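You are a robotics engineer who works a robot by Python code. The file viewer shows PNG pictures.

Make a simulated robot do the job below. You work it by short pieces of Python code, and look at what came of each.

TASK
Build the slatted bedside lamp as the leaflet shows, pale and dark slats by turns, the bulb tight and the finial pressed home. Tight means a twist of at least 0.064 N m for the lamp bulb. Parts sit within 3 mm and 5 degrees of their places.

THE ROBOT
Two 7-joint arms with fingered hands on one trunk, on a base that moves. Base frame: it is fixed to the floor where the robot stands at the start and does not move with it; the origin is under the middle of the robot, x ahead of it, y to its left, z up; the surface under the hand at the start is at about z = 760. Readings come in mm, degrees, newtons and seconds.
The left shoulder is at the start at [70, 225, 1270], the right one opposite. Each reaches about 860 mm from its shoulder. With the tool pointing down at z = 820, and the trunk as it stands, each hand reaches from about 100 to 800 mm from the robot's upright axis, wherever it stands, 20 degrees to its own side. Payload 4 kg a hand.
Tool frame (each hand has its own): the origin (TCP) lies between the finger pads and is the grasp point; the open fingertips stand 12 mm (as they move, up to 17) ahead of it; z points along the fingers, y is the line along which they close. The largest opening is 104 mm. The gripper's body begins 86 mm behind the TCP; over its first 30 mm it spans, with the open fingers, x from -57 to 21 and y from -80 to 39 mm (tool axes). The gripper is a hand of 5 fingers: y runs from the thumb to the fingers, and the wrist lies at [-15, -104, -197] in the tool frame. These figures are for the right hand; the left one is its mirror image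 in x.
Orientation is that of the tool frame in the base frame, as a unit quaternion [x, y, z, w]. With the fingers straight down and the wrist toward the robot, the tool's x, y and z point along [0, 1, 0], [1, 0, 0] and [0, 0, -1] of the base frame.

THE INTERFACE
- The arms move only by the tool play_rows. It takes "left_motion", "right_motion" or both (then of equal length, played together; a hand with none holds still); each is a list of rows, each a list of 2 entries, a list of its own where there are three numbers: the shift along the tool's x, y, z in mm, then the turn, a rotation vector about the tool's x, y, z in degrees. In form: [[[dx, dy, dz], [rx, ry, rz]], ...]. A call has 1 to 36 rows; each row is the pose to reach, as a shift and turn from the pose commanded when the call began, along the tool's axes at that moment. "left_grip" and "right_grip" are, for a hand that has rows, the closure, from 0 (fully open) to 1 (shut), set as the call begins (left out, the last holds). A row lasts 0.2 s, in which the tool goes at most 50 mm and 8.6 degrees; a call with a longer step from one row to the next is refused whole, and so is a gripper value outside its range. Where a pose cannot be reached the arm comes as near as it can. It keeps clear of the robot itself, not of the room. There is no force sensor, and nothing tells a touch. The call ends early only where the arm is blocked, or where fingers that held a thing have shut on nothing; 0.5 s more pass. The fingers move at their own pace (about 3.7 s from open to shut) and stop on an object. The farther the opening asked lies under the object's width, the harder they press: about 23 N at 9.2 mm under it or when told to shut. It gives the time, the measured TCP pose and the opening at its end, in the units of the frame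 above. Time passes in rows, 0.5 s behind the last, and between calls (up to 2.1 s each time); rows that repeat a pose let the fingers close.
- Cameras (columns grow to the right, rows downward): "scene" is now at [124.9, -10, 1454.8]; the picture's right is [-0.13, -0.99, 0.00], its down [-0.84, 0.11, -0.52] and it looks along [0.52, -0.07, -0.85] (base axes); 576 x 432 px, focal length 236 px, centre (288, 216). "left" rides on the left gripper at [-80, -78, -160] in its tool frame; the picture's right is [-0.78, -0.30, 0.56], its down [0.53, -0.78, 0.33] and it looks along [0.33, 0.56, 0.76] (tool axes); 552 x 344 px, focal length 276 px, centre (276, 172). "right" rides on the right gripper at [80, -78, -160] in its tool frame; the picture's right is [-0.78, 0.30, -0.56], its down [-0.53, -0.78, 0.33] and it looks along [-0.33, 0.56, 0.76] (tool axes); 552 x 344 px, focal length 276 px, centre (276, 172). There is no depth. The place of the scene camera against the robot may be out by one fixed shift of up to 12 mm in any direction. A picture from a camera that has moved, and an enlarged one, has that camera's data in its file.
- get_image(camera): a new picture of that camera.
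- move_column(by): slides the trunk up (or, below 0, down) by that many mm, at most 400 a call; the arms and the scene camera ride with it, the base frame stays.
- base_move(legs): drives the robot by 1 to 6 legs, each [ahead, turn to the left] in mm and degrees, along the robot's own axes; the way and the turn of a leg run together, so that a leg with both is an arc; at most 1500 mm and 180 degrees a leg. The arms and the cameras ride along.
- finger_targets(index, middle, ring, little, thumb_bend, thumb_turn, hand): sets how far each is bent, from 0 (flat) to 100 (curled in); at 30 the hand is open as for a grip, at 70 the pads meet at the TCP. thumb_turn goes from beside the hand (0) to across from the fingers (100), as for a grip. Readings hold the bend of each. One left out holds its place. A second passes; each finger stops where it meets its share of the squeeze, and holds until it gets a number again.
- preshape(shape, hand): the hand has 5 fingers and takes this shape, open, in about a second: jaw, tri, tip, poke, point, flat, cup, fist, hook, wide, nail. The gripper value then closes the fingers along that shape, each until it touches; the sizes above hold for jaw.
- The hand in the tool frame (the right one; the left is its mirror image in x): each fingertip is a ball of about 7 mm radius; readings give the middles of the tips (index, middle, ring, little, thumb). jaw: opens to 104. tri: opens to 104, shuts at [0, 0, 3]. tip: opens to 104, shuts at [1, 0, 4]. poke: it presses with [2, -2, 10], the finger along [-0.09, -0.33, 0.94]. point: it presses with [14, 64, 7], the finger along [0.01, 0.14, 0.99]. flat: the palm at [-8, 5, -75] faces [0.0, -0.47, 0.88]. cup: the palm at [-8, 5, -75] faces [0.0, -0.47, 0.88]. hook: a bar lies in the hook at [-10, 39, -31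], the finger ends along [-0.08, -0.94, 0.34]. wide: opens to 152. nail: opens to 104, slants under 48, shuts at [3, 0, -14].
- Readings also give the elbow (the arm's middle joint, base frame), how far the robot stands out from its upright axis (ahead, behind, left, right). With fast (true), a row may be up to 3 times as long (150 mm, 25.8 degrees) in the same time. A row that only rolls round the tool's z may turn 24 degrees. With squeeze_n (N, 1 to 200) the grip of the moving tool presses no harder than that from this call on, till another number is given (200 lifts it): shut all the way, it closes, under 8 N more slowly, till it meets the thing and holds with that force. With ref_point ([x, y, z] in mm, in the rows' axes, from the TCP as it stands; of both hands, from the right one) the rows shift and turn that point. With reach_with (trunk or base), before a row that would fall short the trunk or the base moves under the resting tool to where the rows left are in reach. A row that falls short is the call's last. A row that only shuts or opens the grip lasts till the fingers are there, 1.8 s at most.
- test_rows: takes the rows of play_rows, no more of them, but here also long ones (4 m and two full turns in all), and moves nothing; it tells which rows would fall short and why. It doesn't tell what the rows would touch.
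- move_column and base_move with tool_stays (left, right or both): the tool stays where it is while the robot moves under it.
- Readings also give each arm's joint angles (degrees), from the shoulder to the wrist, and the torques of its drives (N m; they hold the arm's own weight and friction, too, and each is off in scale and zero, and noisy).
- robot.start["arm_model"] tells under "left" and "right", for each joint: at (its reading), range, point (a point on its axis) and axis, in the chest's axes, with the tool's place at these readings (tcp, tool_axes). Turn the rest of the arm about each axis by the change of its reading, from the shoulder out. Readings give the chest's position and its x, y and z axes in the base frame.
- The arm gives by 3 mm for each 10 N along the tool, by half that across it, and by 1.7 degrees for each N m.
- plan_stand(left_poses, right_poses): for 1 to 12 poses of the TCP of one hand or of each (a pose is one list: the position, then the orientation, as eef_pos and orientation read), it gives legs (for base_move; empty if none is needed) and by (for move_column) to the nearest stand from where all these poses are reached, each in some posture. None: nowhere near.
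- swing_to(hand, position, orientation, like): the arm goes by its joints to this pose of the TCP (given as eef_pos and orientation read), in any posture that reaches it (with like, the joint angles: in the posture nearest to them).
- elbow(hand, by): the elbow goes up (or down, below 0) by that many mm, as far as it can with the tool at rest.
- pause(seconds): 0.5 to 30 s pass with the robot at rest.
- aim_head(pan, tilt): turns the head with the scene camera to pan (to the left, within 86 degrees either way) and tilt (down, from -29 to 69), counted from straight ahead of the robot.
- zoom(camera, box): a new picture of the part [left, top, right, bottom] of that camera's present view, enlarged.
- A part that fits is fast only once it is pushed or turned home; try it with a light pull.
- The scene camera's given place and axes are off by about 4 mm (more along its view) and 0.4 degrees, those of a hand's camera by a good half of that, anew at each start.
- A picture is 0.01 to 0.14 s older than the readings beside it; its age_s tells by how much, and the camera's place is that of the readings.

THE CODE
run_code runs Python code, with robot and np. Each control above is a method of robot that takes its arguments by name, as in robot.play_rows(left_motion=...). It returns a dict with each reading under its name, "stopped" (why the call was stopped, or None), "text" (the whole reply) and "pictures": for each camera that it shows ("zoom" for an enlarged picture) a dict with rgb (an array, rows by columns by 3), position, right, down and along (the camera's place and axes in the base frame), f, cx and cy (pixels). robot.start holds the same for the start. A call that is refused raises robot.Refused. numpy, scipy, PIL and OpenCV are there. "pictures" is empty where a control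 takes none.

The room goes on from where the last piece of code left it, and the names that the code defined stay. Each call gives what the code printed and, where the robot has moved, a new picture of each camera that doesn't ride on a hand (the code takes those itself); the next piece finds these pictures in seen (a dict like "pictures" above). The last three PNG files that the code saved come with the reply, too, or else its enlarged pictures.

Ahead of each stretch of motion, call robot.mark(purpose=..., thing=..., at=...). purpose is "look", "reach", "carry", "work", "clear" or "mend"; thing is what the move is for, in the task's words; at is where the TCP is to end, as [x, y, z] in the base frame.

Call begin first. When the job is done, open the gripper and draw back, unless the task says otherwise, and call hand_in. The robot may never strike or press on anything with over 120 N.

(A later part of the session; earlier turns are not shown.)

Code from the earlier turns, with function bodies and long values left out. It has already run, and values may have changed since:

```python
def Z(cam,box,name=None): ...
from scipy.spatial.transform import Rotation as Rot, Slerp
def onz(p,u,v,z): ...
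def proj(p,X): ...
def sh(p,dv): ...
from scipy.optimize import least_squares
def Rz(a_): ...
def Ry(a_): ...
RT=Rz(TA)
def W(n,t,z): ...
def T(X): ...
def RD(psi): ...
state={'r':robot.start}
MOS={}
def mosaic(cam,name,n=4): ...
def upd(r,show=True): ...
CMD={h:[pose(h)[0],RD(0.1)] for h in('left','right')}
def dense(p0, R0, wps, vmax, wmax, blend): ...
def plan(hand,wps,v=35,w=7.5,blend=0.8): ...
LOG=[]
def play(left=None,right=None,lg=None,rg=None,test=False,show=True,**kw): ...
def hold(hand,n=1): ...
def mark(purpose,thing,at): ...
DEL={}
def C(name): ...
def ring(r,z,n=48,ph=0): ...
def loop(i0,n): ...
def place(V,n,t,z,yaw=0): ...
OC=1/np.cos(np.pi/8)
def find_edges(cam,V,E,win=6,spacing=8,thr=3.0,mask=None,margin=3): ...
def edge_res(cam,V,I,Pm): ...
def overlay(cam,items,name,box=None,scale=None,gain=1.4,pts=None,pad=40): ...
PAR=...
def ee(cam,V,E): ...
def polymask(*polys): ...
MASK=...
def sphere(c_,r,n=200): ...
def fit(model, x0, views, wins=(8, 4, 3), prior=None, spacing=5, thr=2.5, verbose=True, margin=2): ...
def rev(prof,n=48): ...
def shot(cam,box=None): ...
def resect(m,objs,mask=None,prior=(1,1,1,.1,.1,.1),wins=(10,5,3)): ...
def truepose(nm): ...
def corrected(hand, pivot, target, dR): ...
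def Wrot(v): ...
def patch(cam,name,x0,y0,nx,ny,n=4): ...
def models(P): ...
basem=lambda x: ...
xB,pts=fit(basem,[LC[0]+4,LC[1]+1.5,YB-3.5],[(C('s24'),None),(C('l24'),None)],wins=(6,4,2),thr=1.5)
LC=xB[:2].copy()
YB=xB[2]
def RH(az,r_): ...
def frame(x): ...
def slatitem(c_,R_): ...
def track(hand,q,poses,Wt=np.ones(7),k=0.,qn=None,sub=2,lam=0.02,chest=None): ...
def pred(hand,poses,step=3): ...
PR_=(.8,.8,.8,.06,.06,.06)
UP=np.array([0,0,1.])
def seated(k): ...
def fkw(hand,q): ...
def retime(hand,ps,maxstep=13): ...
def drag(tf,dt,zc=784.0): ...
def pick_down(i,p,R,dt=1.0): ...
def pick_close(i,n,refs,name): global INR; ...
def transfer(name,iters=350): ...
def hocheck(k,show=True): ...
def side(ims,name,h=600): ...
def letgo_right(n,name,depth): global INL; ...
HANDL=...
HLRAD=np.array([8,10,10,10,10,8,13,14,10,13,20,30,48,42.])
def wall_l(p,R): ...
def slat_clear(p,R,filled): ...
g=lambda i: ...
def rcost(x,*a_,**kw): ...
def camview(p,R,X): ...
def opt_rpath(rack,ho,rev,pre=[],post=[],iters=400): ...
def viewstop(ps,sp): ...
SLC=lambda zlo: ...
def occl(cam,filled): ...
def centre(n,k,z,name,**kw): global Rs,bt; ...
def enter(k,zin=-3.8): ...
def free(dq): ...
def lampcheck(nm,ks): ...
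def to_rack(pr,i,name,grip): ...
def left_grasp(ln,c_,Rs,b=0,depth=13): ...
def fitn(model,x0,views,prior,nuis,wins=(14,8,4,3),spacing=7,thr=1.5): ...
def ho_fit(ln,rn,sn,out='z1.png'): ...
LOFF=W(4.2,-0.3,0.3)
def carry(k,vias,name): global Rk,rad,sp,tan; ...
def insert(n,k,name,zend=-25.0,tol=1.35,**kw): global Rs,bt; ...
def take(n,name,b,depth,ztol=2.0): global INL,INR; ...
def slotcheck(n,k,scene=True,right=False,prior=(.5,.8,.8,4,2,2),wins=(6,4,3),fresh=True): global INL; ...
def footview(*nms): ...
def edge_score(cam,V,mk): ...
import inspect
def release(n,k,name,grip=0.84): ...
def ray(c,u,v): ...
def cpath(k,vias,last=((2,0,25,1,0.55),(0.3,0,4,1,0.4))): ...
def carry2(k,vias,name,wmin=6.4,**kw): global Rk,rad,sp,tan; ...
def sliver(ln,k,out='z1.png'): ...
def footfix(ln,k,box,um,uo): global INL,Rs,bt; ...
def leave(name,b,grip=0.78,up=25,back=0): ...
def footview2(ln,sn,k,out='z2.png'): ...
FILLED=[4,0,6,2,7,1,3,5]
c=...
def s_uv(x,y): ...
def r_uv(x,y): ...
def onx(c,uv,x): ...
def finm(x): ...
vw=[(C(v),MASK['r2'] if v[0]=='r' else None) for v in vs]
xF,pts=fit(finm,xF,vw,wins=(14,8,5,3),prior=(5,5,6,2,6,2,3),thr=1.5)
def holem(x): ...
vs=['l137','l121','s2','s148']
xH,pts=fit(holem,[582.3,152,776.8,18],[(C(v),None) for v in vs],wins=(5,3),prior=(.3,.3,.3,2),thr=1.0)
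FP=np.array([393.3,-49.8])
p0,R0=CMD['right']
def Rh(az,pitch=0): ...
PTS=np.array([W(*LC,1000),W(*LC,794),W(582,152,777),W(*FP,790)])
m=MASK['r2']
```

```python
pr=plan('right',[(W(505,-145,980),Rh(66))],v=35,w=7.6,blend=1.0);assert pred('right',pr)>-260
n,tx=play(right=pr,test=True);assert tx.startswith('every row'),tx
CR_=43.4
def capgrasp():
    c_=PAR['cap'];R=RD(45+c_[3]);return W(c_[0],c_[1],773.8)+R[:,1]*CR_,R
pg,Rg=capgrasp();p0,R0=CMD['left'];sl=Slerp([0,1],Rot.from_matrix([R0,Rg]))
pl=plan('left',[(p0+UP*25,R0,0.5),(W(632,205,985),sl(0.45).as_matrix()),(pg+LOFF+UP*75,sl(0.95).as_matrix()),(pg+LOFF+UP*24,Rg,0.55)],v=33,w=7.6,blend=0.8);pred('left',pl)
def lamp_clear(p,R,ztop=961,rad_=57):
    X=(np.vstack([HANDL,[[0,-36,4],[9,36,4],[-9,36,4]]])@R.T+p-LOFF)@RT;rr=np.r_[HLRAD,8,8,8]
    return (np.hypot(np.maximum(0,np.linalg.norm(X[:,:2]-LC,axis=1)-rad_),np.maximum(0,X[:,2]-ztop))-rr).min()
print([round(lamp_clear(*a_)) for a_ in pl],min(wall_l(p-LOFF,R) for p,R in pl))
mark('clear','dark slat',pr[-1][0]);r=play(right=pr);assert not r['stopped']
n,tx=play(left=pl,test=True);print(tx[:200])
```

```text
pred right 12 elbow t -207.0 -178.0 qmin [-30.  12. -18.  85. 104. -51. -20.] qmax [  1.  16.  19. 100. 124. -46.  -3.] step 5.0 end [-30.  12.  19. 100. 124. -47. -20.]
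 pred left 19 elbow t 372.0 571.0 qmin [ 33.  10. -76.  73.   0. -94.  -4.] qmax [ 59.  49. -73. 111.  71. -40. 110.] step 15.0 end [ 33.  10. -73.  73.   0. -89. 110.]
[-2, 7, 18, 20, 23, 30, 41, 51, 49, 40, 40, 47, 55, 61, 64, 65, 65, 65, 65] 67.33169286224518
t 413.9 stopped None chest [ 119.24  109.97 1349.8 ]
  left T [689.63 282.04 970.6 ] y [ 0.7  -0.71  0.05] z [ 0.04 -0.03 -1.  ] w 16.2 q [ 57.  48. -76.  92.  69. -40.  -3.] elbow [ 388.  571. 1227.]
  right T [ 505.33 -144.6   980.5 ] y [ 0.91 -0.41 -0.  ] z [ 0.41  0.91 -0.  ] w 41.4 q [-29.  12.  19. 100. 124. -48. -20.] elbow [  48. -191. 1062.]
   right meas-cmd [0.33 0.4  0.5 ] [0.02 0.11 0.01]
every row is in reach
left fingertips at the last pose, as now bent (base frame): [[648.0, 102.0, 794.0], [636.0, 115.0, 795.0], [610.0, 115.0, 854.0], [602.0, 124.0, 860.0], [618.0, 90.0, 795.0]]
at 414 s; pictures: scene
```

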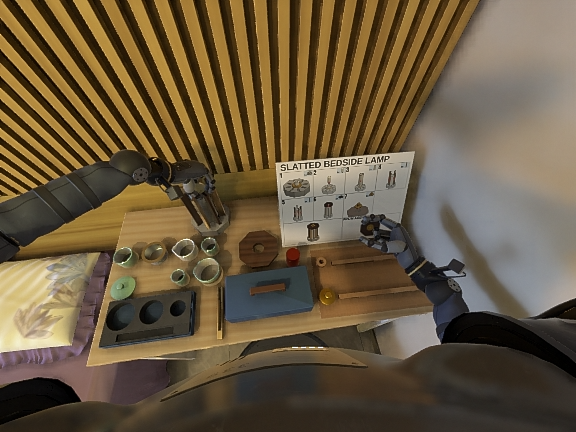

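```python
mark('reach','cap',pg);r=play(left=retime('left',pl),lg=0.46);assert not r['stopped'];print(r['left_fingertips'],r['left_joint torques'])
mosaic('left','l149');DEL['l149']=resect(MOS['l149'],['cap','base'],MASK['l3'],prior=PR_,wins=(8,4,2));p,R=truepose('l149');print(DEL['l149'],T(p-CMD['left'][0]),T(p-pg),T(np.degrees(Rot.from_matrix(R@Rg.T).as_rotvec())))
ft=np.array(r['left_fingertips'])[[0,1,4]];M=models(PAR)
overlay(C('l149'),[(sphere(p+R@f_,7.3),'hull') for f_ in ft]+[M['cap']]+holem(xH),'z1.png',pad=100)
patch('scene','s149',150,150,1,1);u=proj(shot('right'),W(*LC,890));patch('right','r149',int(u[0]-138).__abs__(),int(min(172,u[1]-86)),2,2)
side([lampcheck('s149',range(8)),lampcheck('r149',range(8))],'z2.png',620)
```

```text
t 418.2 stopped None chest [ 119.25  109.87 1349.3 ]
  left T [612.49 181.6  796.8 ] y [0.7  0.72 0.  ] z [-0.  0. -1.] w 54.8 q [ 32.  10. -72.  74.  -1. -90. 110.] elbow [ 368.  370. 1078.]
  right T [ 505.39 -144.29  980.5 ] y [ 0.91 -0.41 -0.  ] z [ 0.41  0.91 -0.  ] w 41.4 q [-29.  12.  19. 100. 124. -47. -19.] elbow [  48. -191. 1062.]
   left meas-cmd [-4.32 -1.09 -1.3 ] [0.18 0.18 0.1 ]
[[-9.1, 35.3, 4.3], [9.0, 35.2, 3.0], [25.2, -6.9, -56.3], [36.8, -8.3, -62.0], [-0.3, -35.4, 2.9]] [15.06, -2.45, 3.0, 6.0, -0.49, -0.2, -0.05]
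[ 0.12 -0.66 -1.05  0.01 -0.02 -0.06] [-4.57  0.26  0.34] [-0.37 -0.04 24.64] [0.25 0.18 0.16]
at 418 s; pictures: scene, z1.png, z2.png
```

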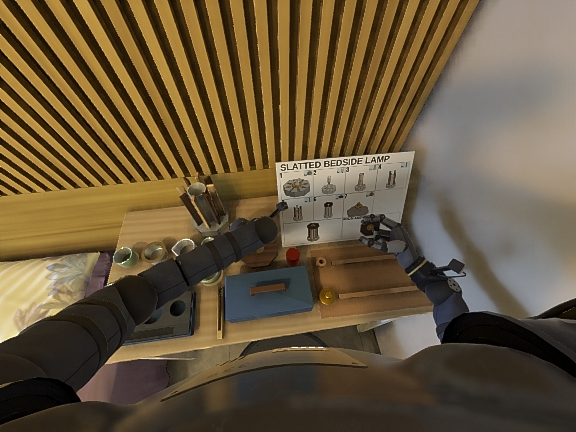

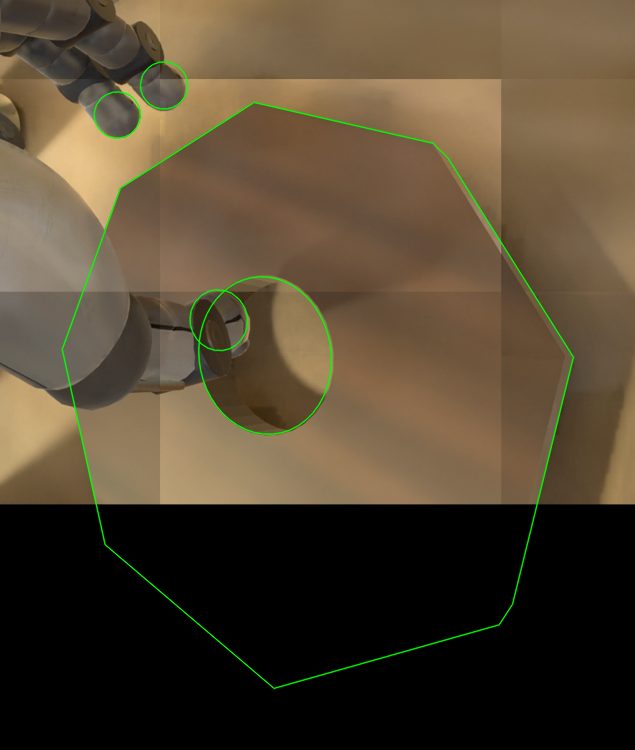

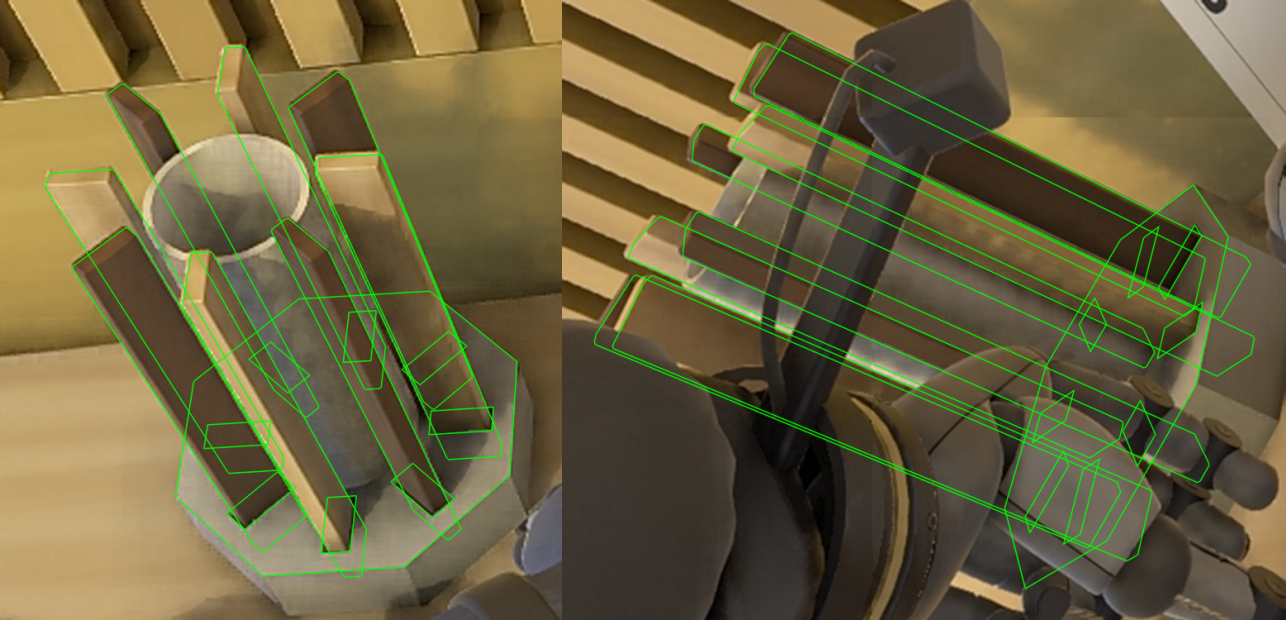

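```python
tg=pg+(CMD['left'][0]-p);Rc=CMD['left'][1]@R.T@Rg;tq=np.array(state['r']['left_joint torques'])
r=play(left=plan('left',[(tg+UP*10,Rc),(tg,Rc,0.6)],v=8,blend=0.3),show=False);dq=np.array(r['left_joint torques'])-tq;print('dq',dq,r['left_fingertips'])
assert dq[0]>-2.0
r=play(left=hold('left',3),lg=1,squeeze_n=20,show=False);print(r['t'],r['left_grip_width'],r['left_fingertips'],np.array(r['left_joint torques'])-tq)
assert 38<r['left_grip_width']<50
p0,R0=CMD['left'];mark('carry','cap',W(757.3,344.4,966))
r=play(left=plan('left',[(p0+UP*6,R0,0.3),(p0+UP*45,R0)],v=16,blend=0.5),show=False);print(r['t'],r['left_grip_width'],r['left_fingertips'],np.array(r['left_joint torques'])-tq)
CAPV=np.vstack([ring(66.11*OC,0,8,22.5),ring(66.11*OC,-16,8,22.5)]);HOLE=ring(19.6,0)
def capitem(c_,Rc): return [(CAPV@Rc.T+c_,'tophull'),(HOLE@Rc.T+c_,loop(0,48))]
c_=PAR['cap'];Rc0=RT@Rz(c_[3]);INC=(Rg.T@(W(*c_[:3])-pg),Rg.T@Rc0)
print(np.abs(capitem(W(*c_[:3]),Rc0)[0][0]-M['cap'][0]).max(),INC)
mosaic('left','l150');DEL['l150']=DEL['l149'];p,R=truepose('l150')
def capfit(views,p,R,wins=(30,16,8,4,3),prior=(4,4,4,5,5,5)):
    global INC
    c0=p+R@INC[0];R0=R@INC[1];ps=lambda x:(c0+RT@x[:3],Wrot(x[3:])@R0)
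    x,pts=fit(lambda x:capitem(*ps(x)),np.zeros(6),views,wins=wins,prior=prior,spacing=8,thr=1.5);c_,Rc=ps(x);INC=(R.T@(c_-p),R.T@Rc)
    print('cap',T(c_),'rot',np.degrees(Rot.from_matrix(RT.T@Rc).as_rotvec()),'in tool',INC[0]);return c_,Rc,pts
cc,Rc,pts=capfit([(C('l150'),MASK['l3'])],p,R)
overlay(C('l150'),capitem(cc,Rc),'z1.png',pad=60,pts=pts[0])
u=proj(shot('right'),cc);print(u);side([g(Z('right',[int(u[0]-69),258,int(u[0]+69),344])['rgb'])],'z2.png',600)
```

```text
left meas-cmd [-6.16  0.79  1.14] [0.54 0.32 0.26]
dq [-0.17 -0.41 -0.23 -0.4   0.01 -0.04 -0.01] [[-9.1, 35.3, 4.3], [9.0, 35.2, 3.0], [25.2, -6.9, -56.3], [36.8, -8.3, -62.0], [-0.3, -35.4, 2.9]]
   left meas-cmd [-6.09  1.    1.04] [0.28 0.29 0.41]
421.2 38.9 [[-9.2, 26.3, 4.0], [7.9, 26.5, 3.1], [25.5, -7.2, -63.6], [36.4, -8.5, -68.3], [0.3, -29.0, 2.7]] [-0.21 -0.38 -0.1  -0.4   0.21 -0.06 -0.12]
   left meas-cmd [-5.04  1.45 -1.06] [0.03 0.25 0.26]
422.8 38.4 [[-9.2, 26.3, 4.0], [8.5, 27.2, 3.5], [25.1, -4.6, -64.5], [36.5, -5.4, -70.8], [0.3, -29.0, 2.7]] [ 0.69  0.09  0.61  0.4   0.07  0.03 -0.05]
0.0010419945340345294 (array([  0.  , -43.4 ,  -2.98]), array([[-0.71,  0.71,  0.  ],
       [ 0.71,  0.71,  0.  ],
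       [ 0.  ,  0.  , -1.  ]]))
fit [-0.57 -0.23 -2.61  1.5  -0.61 -0.59] +- [0.05 0.14 0.21 0.19 0.15 0.1 ] ['v0/0 n48 0.02', 'v0/1 n20 0.55']
cap [583.81 151.32 821.53] rot [ 1.35 -0.58  0.17] in tool [  0.25 -43.95  -0.37]
[235.39 334.07]
at 423 s; pictures: scene, z1.png, z2.png
```

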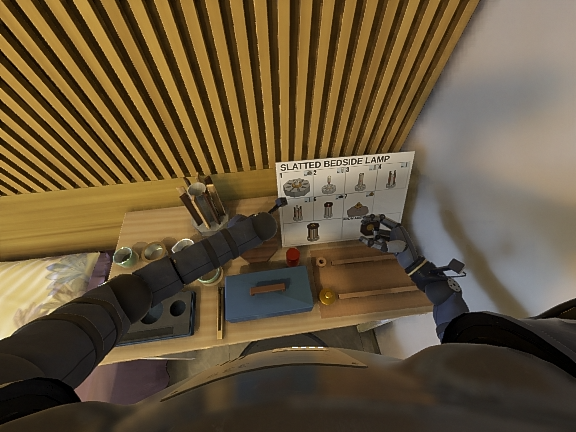

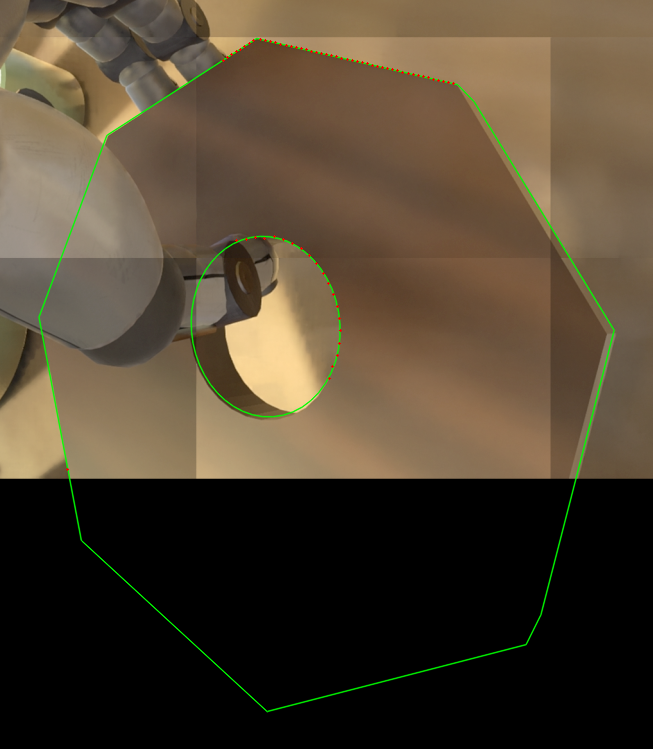

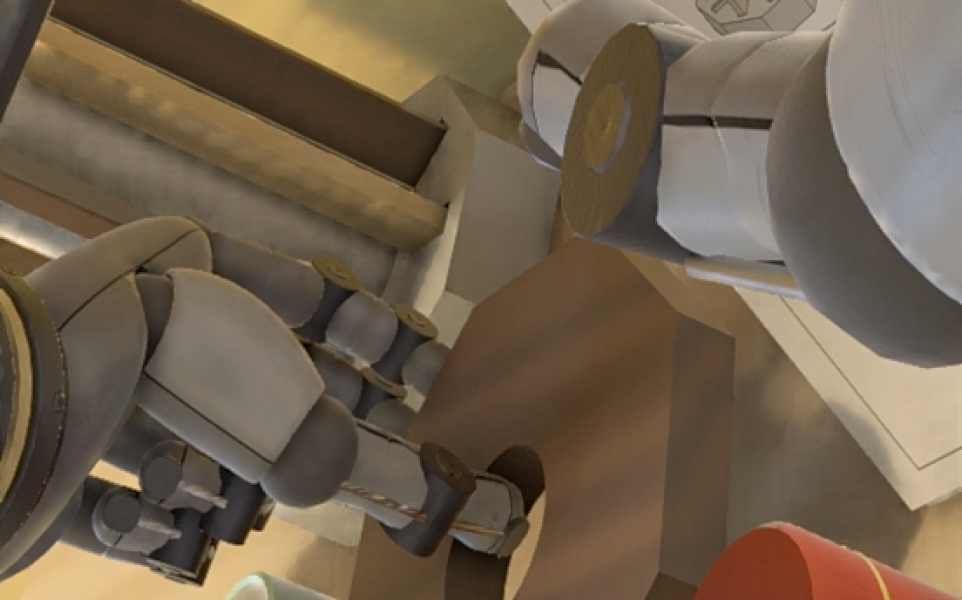

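```python
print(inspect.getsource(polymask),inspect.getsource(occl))
def handmask(c,p,R,other=None):
    ft=np.array(state['r']['left_fingertips']);S_=[(ft[0],9),(ft[1],9),(ft[4],9),(ft[4]+[0,-8,-20],12),(ft[4]+[0,-9,-38],11),([0,-38,-53],15),([0,-22,-72],22),([0,0,-95],30),([15,-60,-140],42),([15,-104,-197],50),(ft[0]+[0,8,-15],11),(ft[1]+[0,8,-15],11),([-10,42,-35],12),([10,42,-35],12),([25,-6,-62],10),([37,-6,-68],10),([30,20,-45],18)]
    Cn=[(proj(c,p+R@np.array(a_,float)),r_*c['f']/((p+R@np.array(a_,float)-c['position'])@c['along'])) for a_,r_ in S_]
    def m(P):
        P=np.array(P,float);ok=np.ones(P.shape[:-1],bool)
        for u,r_ in Cn: ok&=np.linalg.norm(P-u,axis=-1)>r_
        return ok if other is None else ok&other(P)
    return m
print(MASK['l3'](np.array([[1500,300.],[500,1100.]])))
cc,Rc,pts=capfit([(C('l150'),handmask(C('l150'),p,R))],p,R,wins=(6,4,3))
r=robot.pause(seconds=1.0);upd(r)
mosaic('left','l151');DEL['l151']=DEL['l149'];p,R=truepose('l151');cc,Rc,pts=capfit([(C('l151'),handmask(C('l151'),p,R))],p,R,wins=(6,4,3))
overlay(C('l151'),capitem(cc,Rc),'z1.png',pad=60,pts=pts[0]);print(r['t'],r['left_fingertips'])
```

```text
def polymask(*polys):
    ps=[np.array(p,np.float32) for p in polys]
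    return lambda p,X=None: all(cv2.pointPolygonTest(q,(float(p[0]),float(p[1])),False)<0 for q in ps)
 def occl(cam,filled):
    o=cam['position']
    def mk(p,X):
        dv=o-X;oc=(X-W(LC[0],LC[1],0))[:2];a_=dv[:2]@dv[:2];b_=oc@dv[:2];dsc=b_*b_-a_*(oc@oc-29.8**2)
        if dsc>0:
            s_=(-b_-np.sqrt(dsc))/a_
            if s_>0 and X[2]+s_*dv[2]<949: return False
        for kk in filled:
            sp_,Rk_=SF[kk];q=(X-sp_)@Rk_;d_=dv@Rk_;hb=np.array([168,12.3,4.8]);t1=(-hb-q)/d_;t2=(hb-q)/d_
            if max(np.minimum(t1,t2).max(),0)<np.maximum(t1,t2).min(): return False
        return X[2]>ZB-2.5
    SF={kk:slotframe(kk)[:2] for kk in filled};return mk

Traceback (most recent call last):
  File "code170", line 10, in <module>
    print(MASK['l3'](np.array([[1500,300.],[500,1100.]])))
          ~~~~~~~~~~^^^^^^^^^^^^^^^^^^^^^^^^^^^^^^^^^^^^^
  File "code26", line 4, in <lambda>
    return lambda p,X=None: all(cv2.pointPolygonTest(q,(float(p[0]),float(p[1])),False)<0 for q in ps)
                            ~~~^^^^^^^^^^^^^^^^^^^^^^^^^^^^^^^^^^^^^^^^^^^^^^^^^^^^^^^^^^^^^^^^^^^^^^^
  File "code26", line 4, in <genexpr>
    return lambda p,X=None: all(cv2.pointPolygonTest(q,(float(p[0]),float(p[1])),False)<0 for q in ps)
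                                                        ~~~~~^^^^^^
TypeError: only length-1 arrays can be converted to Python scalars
at 423 s; pictures: none, as the robot has not moved
```

```python
def handmask(c,p,R,other=None):
    ft=np.array(state['r']['left_fingertips']);S_=[(ft[0],9),(ft[1],9),(ft[4],9),(ft[4]+[0,-8,-20],12),(ft[4]+[0,-9,-38],11),([0,-38,-53],15),([0,-22,-72],22),([0,0,-95],30),(ft[0]+[0,8,-15],11),(ft[1]+[0,8,-15],11),([-10,42,-35],12),([10,42,-35],12),([25,-6,-62],10),([37,-6,-68],10),([30,20,-45],18)]
    if c['cam']!='left': S_+=[([15,-60,-140],42),([15,-104,-197],50)]
    Cn=np.array([p+R@np.array(a_,float) for a_,_ in S_]);rr=np.array([r_ for _,r_ in S_]);o=np.array(c['position'])
    def m(u,X):
        d=(X-o)/np.linalg.norm(X-o)
        return bool((np.linalg.norm(np.cross(Cn-o,d),axis=1)>rr).all()) and (other is None or other(u,X))
    return m
cc,Rc,pts=capfit([(C('l150'),handmask(C('l150'),p,R))],p,R,wins=(6,4,3))
r=robot.pause(seconds=0.8);upd(r)
mosaic('left','l151');DEL['l151']=DEL['l149'];p,R=truepose('l151');cc,Rc,pts=capfit([(C('l151'),handmask(C('l151'),p,R))],p,R,wins=(6,4,3))
overlay(C('l151'),capitem(cc,Rc),'z1.png',pad=60,pts=pts[0]);print(r['t'],r['left_fingertips'])
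```

```text
fit [-0.33 -0.64  1.1  -0.85 -0.45 -0.21] +- [0.03 0.06 0.11 0.13 0.1  0.09] ['v0/0 n70 0.07', 'v0/1 n33 0.96']
cap [583.48 150.68 822.63] rot [ 0.49 -1.03 -0.03] in tool [  0.04 -44.65  -1.47]
t 423.6 stopped None chest [ 119.44  109.99 1349.3 ]
  left T [611.86 184.04 817.  ] y [ 0.7   0.72 -0.  ] z [-0. -0. -1.] w 38.4 q [ 33.  11. -71.  78.   0. -93. 109.] elbow [ 370.  383. 1078.]
  right T [ 505.59 -144.26  980.5 ] y [ 0.91 -0.41 -0.  ] z [ 0.41  0.91 -0.  ] w 41.4 q [-29.  12.  19. 100. 124. -47. -19.] elbow [  48. -191. 1062.]
fit [-0.   -0.01 -0.01  0.03  0.01 -0.  ] +- [0.03 0.06 0.11 0.13 0.1  0.09] ['v0/0 n70 0.06', 'v0/1 n31 1.04']
cap [583.26 150.64 822.23] rot [ 0.52 -0.98 -0.03] in tool [  0.04 -44.65  -1.45]
423.6 [[-9.2, 26.3, 4.0], [8.5, 27.2, 3.5], [25.1, -4.6, -64.5], [36.5, -5.4, -70.8], [0.3, -29.0, 2.7]]
at 424 s; pictures: scene, z1.png
```

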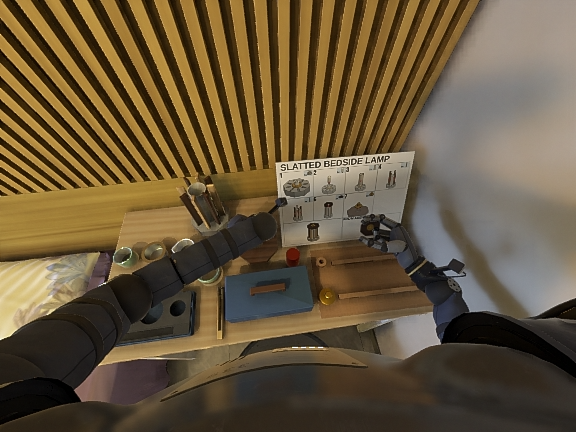

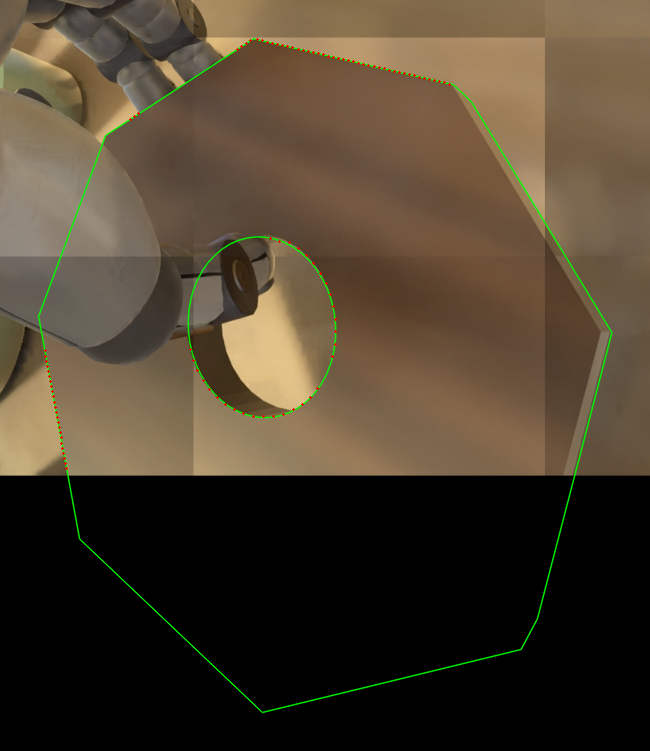

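```python
RCAP=RT@Rz(YB)
def cappose(c_,Rc): R=Rc@INC[1].T;return c_-R@INC[0]+LOFF,R
sl=Slerp([0,1],Rot.from_matrix([Rc,RCAP]))
pl=plan('left',[(*cappose(W(590,160,900),sl(0.3).as_matrix()),0.9),cappose(W(606,178,1003),sl(0.6).as_matrix()),(*cappose(W(LC[0]-4,LC[1]-4,1008),RCAP),0.85),(*cappose(W(*LC,982),RCAP),0.35)],v=25,w=5,blend=1.3);pred('left',pl)
print([round(lamp_clear(*a_)) for a_ in pl],min(wall_l(p-LOFF,R) for p,R in pl))
cz=[T(p-LOFF+R@INC[0]) for p,R in pl];cl=[round(np.hypot(max(0,np.linalg.norm(c_[:2]-LC)-72-57),max(0,c_[2]-17-961))) for c_ in cz];print(cl)
n,tx=play(left=pl,test=True);assert tx.startswith('every row') and min(cl)>=3 and min(wall_l(p-LOFF,R) for p,R in pl)>8
r=play(left=pl);assert not r['stopped'];print(r['left_fingertips'],r['left_joint torques'])
def capcheck(n,held=True,wins=(10,6,4,3)):
    global cc,Rc,INC
    ln,sn,rn='l%d'%n,'s%d'%n,'r%d'%n
    patch('left',ln,245,86,2,3);patch('scene',sn,140,140,1,1);u=proj(shot('right'),W(*LC,890));patch('right',rn,int(u[0]-138),int(min(172,u[1]-86)),2,2)
    return ln,sn,rn
vs=capcheck(152)
for v in vs: DEL[v]=np.zeros(6)
p,R=truepose(vs[0]);cc=p+R@INC[0];Rc=R@INC[1]
side([overlay(C(v),capitem(cc,Rc)+basem(xB)[:1],None,pad=25) for v in vs],'z1.png',520)
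```

```text
pred left 24 elbow t 380.0 473.0 qmin [  34.   11.  -71.   77.    0. -112.   80.] qmax [ 51.  27. -55.  99.  19. -89. 108.] step 3.0 end [ 51.  27. -56.  78.  18. -89.  80.]
[65, 64, 61, 58, 55, 51, 46, 41, 43, 38, 34, 29, 28, 29, 29, 30, 30, 29, 26, 21, 14, 9, 7, 6] 18.46966330363034
[90, 89, 87, 84, 80, 76, 71, 66, 59, 51, 41, 30, 27, 27, 28, 28, 29, 28, 25, 19, 12, 7, 5, 4]
t 428.7 stopped None chest [ 119.41  110.19 1349.3 ]
  left T [758.02 347.9  980.1 ] y [ 0.73  0.68 -0.02] z [-0.02 -0.01 -1.  ] w 37.4 q [ 50.  27. -55.  79.  17. -90.  80.] elbow [ 425.  472. 1164.]
  right T [ 505.56 -144.06  980.5 ] y [ 0.91 -0.41 -0.  ] z [ 0.41  0.91 -0.  ] w 41.4 q [-29.  12.  19. 100. 124. -47. -19.] elbow [  48. -191. 1062.]
   left meas-cmd [-4.65  2.01  0.2 ] [0.21 0.16 0.09]
[[-8.4, 27.0, 3.0], [10.7, 26.5, 3.4], [25.1, -4.6, -64.5], [36.5, -5.4, -70.8], [-1.3, -28.5, 2.8]] [21.63, 1.51, 5.15, 4.93, -0.54, 0.2, -0.07]
at 429 s; pictures: scene, z1.png
```

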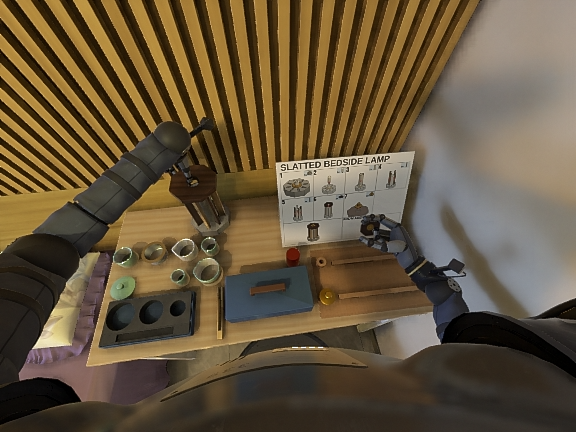

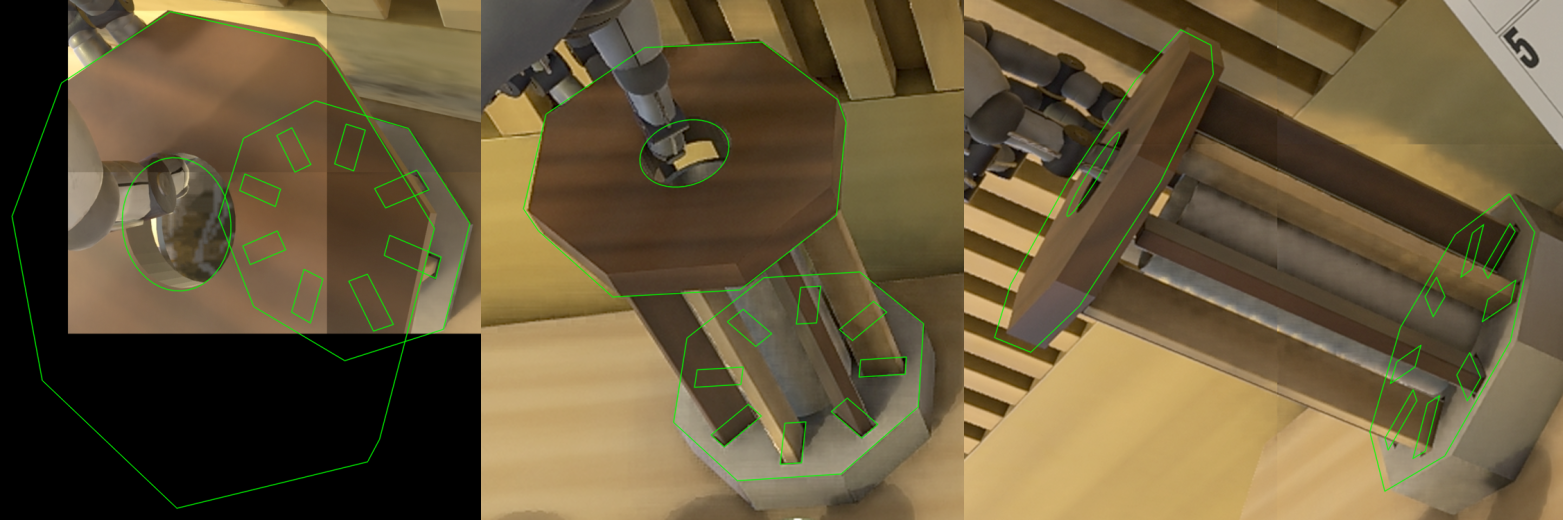

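```python
def capocc(c,cc,Rc):
    o=np.array(c['position'])
    def m(u,X):
        a=Rc.T@(X-cc);b=Rc.T@(o-cc)
        for z in (0,-8,-17):
            s=(z-a[2])/(b[2]-a[2])
            if s>0 and np.linalg.norm((a+s*(b-a))[:2])<73: return False
        return True
    return m
def both(*ms): return lambda u,X:all(m_ is None or m_(u,X) for m_ in ms)
TH=16.8
def capitem(c_,Rc,th=None):
    V=CAPV.copy();V[8:,2]=-(th or TH);return [(V@Rc.T+c_,'tophull'),(HOLE@Rc.T+c_,loop(0,48))]
def joint(vs,model,x0,prior,mmask,wins=(14,8,5,3),lampmask=None,nuis=1.5):
    n=len(x0);x=np.r_[x0,np.zeros(3*len(vs))];xp=x.copy();pri=np.r_[prior,np.full(3*len(vs),nuis)];cams=[C(v) for v in vs]
    for win in wins:
        OB=[]
        for i,c0 in enumerate(cams):
            c=sh(c0,x[n+3*i:n+3*i+3]);w_=win if c['cam']!='scene' else max(2,win*0.5);lm=lampmask(c,x[:n])
            st=[(it,both(occl(c,FILLED),lm)) for it in basem(xB)]+[(slatitem(*seated(k))[0],both(occl(c,[j for j in FILLED if j!=k]),lm)) for k in FILLED]
            for (V,E),m_ in st:
                I,Pm=find_edges(c,V,E(c,V) if callable(E) else ee(c,V,E),win=min(w_,6),spacing=7,mask=m_,thr=2,margin=2)
                if len(I): OB.append((i,V,I,Pm))
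            for k,(V,E) in enumerate(model(x[:n])):
                I,Pm=find_edges(c,V,E(c,V) if callable(E) else ee(c,V,E),win=w_*(1.6 if c['cam']=='left' and win>4 else 1),spacing=7,mask=mmask(c,k),thr=1.5,margin=2 if len(V)<40 else 0)
                if len(I): OB.append((i,k,I,Pm))
        sg=max(1,win/4)
        def res(x):
            M_=model(x[:n]);cs_=[sh(c0,x[n+3*i:n+3*i+3]) for i,c0 in enumerate(cams)]
            return [edge_res(cs_[i],M_[V][0] if isinstance(V,int) else V,I,Pm) for i,V,I,Pm in OB]
        def f(x): e_=np.concatenate(res(x))/sg;return np.r_[(x-xp)/pri,0.5*np.sign(e_)*np.sqrt(np.log1p(e_**2))]
        x=least_squares(f,x,max_nfev=25).x
    E_=res(x);info=[]
    for i in range(len(vs)):
        for mv in (0,1):
            e_=[e for e,o in zip(E_,OB) if o[0]==i and isinstance(o[1],int)==bool(mv)];e_=np.concatenate(e_) if e_ else np.zeros(1);info.append('%s %s n%d %.2f'%(vs[i],'obj' if mv else 'lamp',len(e_),np.median(np.abs(e_))))
    print(info,'nuis',[T(v).round(1).tolist() for v in x[n:].reshape(-1,3)])
    return x[:n],[sh(c0,x[n+3*i:n+3*i+3]) for i,c0 in enumerate(cams)],[np.vstack([o[3] for o in OB if o[0]==i]) for i in range(len(vs))]
def capjoint(vs,hand=True,wins=(14,8,5,3),thp=0.02):
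    global cc,Rc,INC,TH
    p,R=truepose(vs[0]) if vs[0][0]=='l' else (CMD['left'][0]-LOFF,CMD['left'][1]);c0,R0=cc,Rc;ps=lambda x:(c0+RT@x[:3],Wrot(x[3:6])@R0)
    x,cs_,pts=joint(vs,lambda x:capitem(*ps(x),x[6]),np.r_[np.zeros(6),TH],[4,4,4,5,5,5,thp],lambda c,k:handmask(c,p,R),wins,lambda c,x:both(capocc(c,*ps(x)),handmask(c,p,R)))
    cc,Rc=ps(x);TH=x[6];INC=(R.T@(cc-p),R.T@Rc);print('CAP off',T(cc-W(*LC,0)),'rot',T(np.degrees(Rot.from_matrix(Rc@RCAP.T).as_rotvec())),'th',TH,'in tool',INC[0])
    side([overlay(c,capitem(cc,Rc)+basem(xB)[:1],None,pad=25,pts=pt) for c,pt in zip(cs_,pts)],'z1.png',520)
capjoint(vs,thp=1.0)
```

```text
['l152 lamp n50 0.10', 'l152 obj n119 0.19', 's152 lamp n146 0.16', 's152 obj n60 0.29', 'r152 lamp n363 0.42', 'r152 obj n47 0.30'] nuis [[0.6, 0.2, -0.5], [0.3, -0.2, -0.0], [-0.3, 1.7, 2.2]]
CAP off [  1.77  -0.29 982.15] rot [0.31 0.37 2.1 ] th 16.8 in tool [ -1.95 -43.85  -1.04]
at 429 s; pictures: z1.png
```

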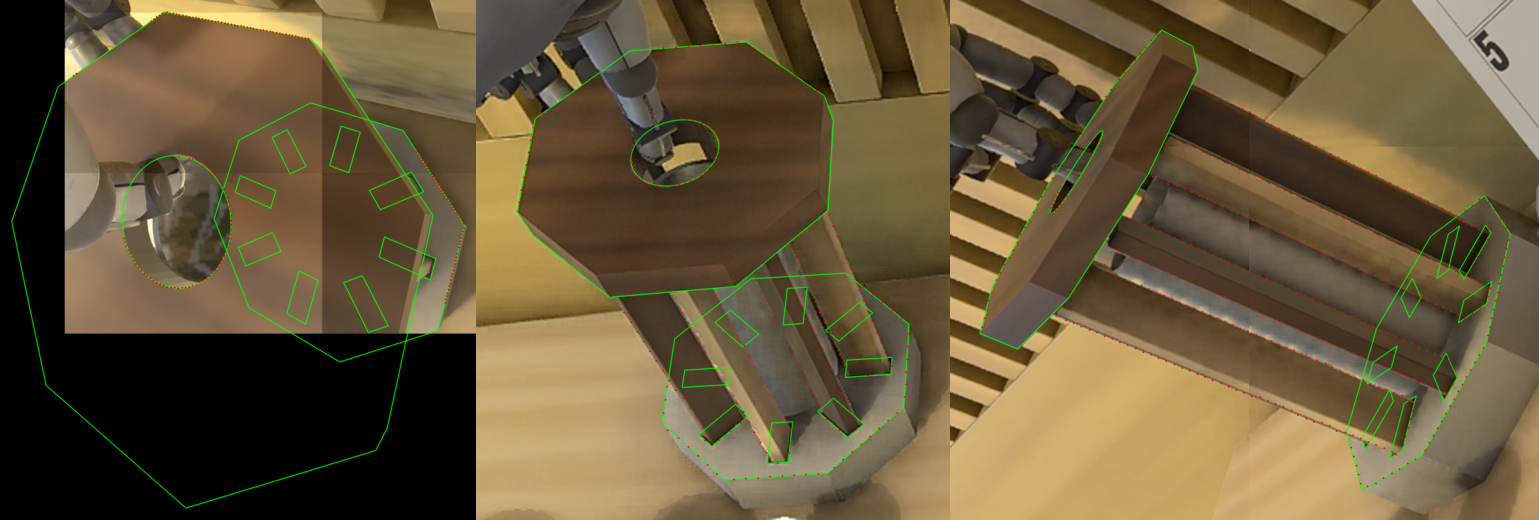

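```python
tg=corrected('left',cc,W(*LC,978.3),RCAP@Rc.T)
r=play(left=plan('left',[tg],v=2.0,blend=0.3),show=False);print(r['t'],r['left_joint torques'])
vs=capcheck(153)
for v in vs: DEL[v]=np.zeros(6)
p,R=truepose(vs[0]);cc=p+R@INC[0];Rc=R@INC[1];capjoint(vs,wins=(8,5,3))
```

```text
left meas-cmd [-3.4   1.   -0.02] [0.36 0.45 0.13]
429.6 [22.09, 1.65, 5.26, 4.84, -0.51, 0.21, -0.05]
['l153 lamp n65 0.12', 'l153 obj n118 0.23', 's153 lamp n142 0.17', 's153 obj n61 0.31', 'r153 lamp n354 0.42', 'r153 obj n46 0.28'] nuis [[0.6, 0.4, -0.8], [0.3, -0.1, -0.0], [-0.4, 1.5, 2.2]]
CAP off [ -0.43   0.76 978.91] rot [-0.23  0.42 -0.71] th 16.8 in tool [ -0.8  -43.62  -0.83]
at 430 s; pictures: scene, z1.png
```

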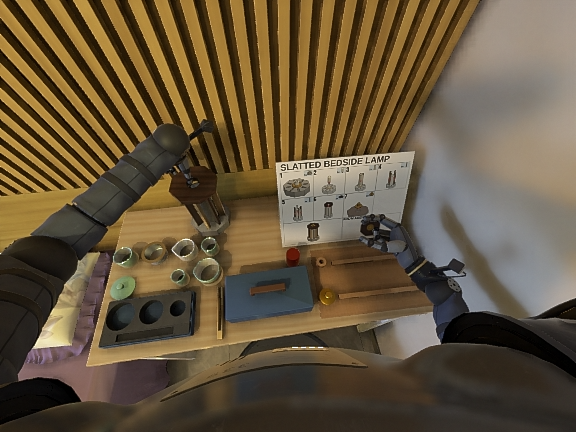

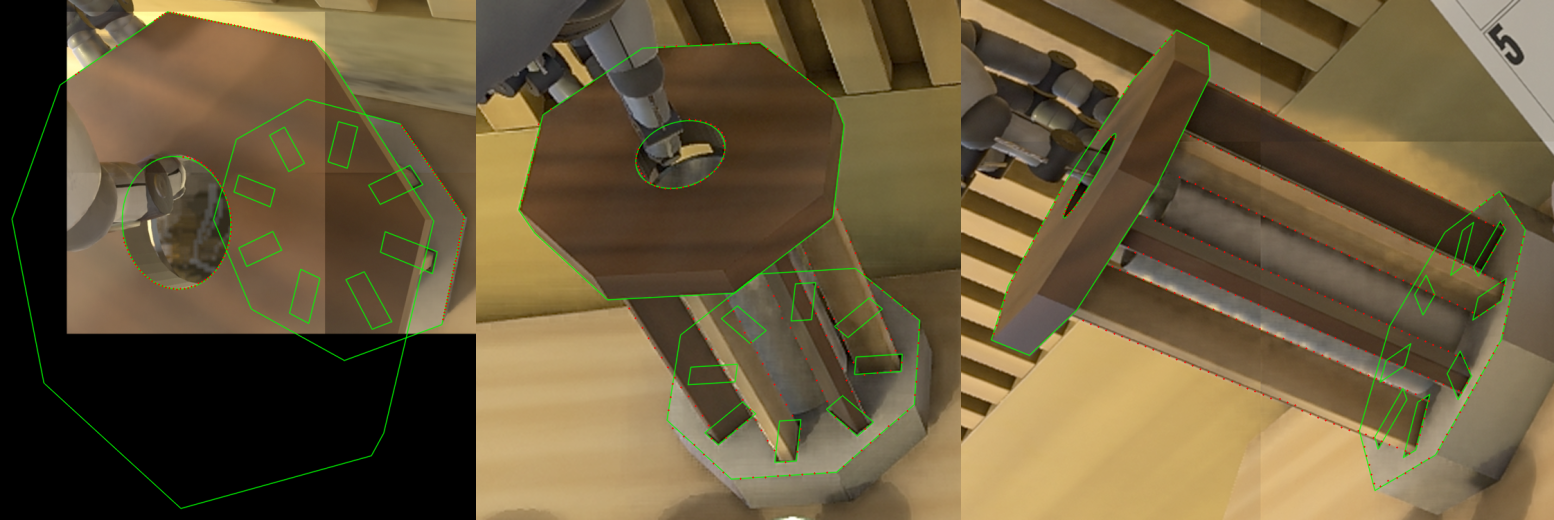

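```python
tqc=np.array(state['r']['left_joint torques'])
def capdown(n,z,frac=0.7,v=1.6):
    global cc,Rc,vs
    t_=cc+(W(*LC,z)-cc)*[frac,frac,1];tg=corrected('left',cc,t_,Rot.from_rotvec(frac*Rot.from_matrix(RCAP@Rc.T).as_rotvec()).as_matrix())
    r=play(left=plan('left',[tg],v=v,blend=0.3),show=False);print(r['t'],'dq',np.array(r['left_joint torques'])-tqc,r['left_fingertips'])
    vs=capcheck(n)
    for v_ in vs: DEL[v_]=np.zeros(6)
    p,R=truepose(vs[0]);cc=p+R@INC[0];Rc=R@INC[1];capjoint(vs,wins=(14,8,5,3))
capdown(154,973)
```

```text
left meas-cmd [-3.92  0.85 -0.98] [0.21 0.13 0.16]
430.8 dq [-0.54  0.1   0.02  0.14 -0.03 -0.15  0.  ] [[-8.4, 27.8, 4.3], [10.7, 26.5, 3.4], [25.1, -4.6, -64.5], [36.5, -5.4, -70.8], [-0.1, -28.3, 3.9]]
['l154 lamp n60 0.08', 'l154 obj n120 0.26', 's154 lamp n140 0.44', 's154 obj n61 0.71', 'r154 lamp n339 0.37', 'r154 obj n47 0.23'] nuis [[2.2, 0.1, -0.6], [0.0, -0.4, 0.8], [0.7, 2.7, 1.4]]
CAP off [  1.46   2.12 971.91] rot [-0.53 -0.33 -0.89] th 16.8 in tool [ -1.26 -42.54  -1.15]
at 431 s; pictures: scene, z1.png
```

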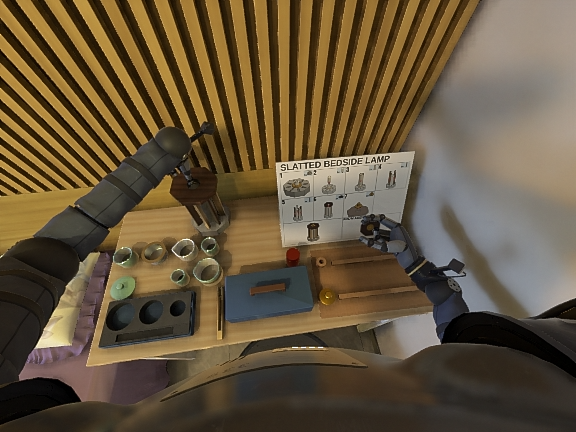

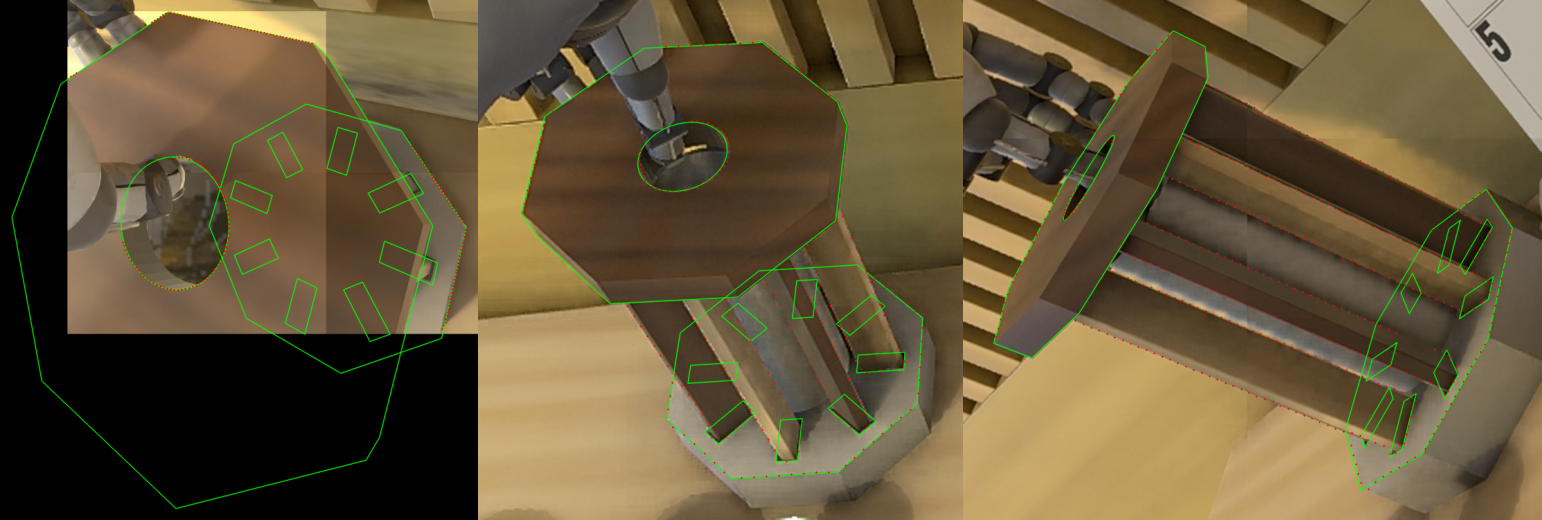

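```python
capdown(155,966.5,frac=0.55,v=1.8)
```

```text
left meas-cmd [-2.96  1.5   0.6 ] [-0.    0.16  0.18]
431.9 dq [-3.06 -0.26 -1.32 -0.94  0.41 -0.26 -0.1 ] [[-8.4, 27.8, 4.3], [10.7, 26.5, 3.4], [25.1, -4.6, -64.5], [36.5, -5.4, -70.8], [0.5, -28.2, 3.6]]
['l155 lamp n60 0.07', 'l155 obj n117 0.21', 's155 lamp n134 0.20', 's155 obj n61 0.27', 'r155 lamp n332 0.40', 'r155 obj n48 0.29'] nuis [[0.6, 0.5, -1.0], [0.2, -0.1, 0.1], [-0.0, 2.0, 2.0]]
CAP off [ -0.32  -0.28 969.2 ] rot [-0.01  0.23 -0.52] th 16.8 in tool [  0.2  -43.52  -1.12]
at 432 s; pictures: scene, z1.png
```

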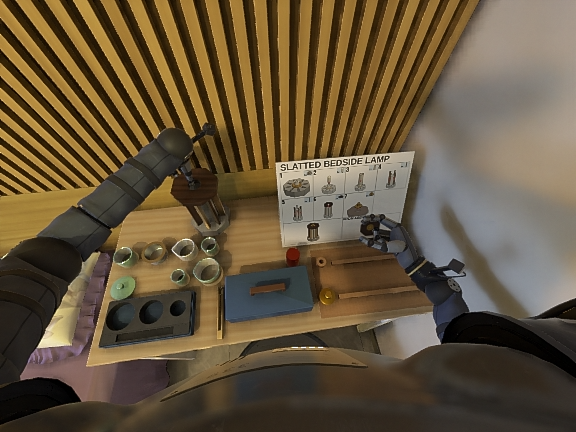

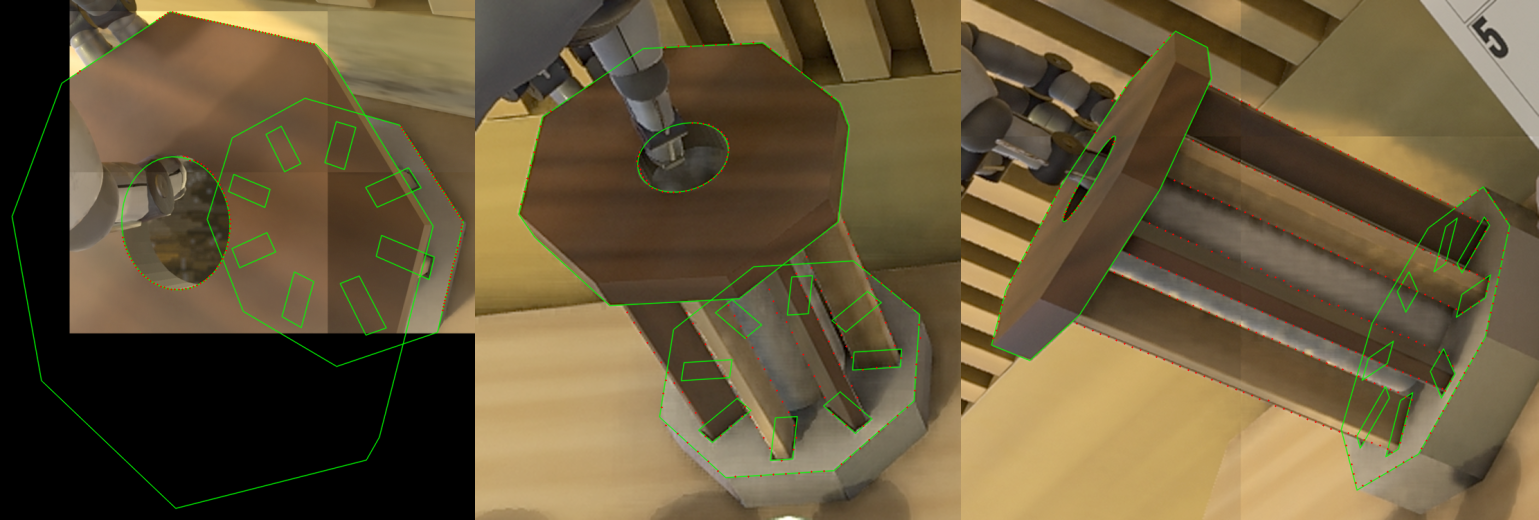

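```python
c=C('s133');print([T(onz(c,*uv,830)).round(1) if True else 0 for uv in ((306.5*4,265.5*4),(314.5*4,305*4))])
p0,R0=CMD['left']
for ps_ in (-50,-65,-80):
    Rf=RD(ps_);sl=Slerp([0,1],Rot.from_matrix([R0,Rf]));pf=W(*FP,792.5)+LOFF
    pl=plan('left',[(p0+UP*30,R0,0.45),(W(640,235,1010),sl(0.3).as_matrix()),(W(450,10,945),sl(0.85).as_matrix()),(pf+UP*85,Rf,0.8),(pf+UP*28,Rf,0.5)],v=35,w=7.6,blend=1.0);print(ps_);pred('left',pl+[(pf,Rf)])
    tr=track('left',state['r']['left_joint angles'],pl+[(pf,Rf)]);print('  elbow',tr[-1][1].round())
print([ (round(l_['t']),np.round(l_['left_joint angles']).tolist(),T(np.array(l_['left_elbow'])).round().tolist()) for l_ in LOG[:8]] if isinstance(LOG[0],dict) else LOG[:3])
```

```text
Traceback (most recent call last):
  File "code177", line 1, in <module>
    c=C('s133');print([T(onz(c,*uv,830)).round(1) if True else 0 for uv in ((306.5*4,265.5*4),(314.5*4,305*4))])
                         ~~~^^^^^^^^^^^
  File "code4", line 8, in onz
    o,d=ray(p,u,v); return o+d*(z-o[2])/d[2]
    ^^^
ValueError: too many values to unpack (expected 2)
at 432 s; pictures: none, as the robot has not moved
```

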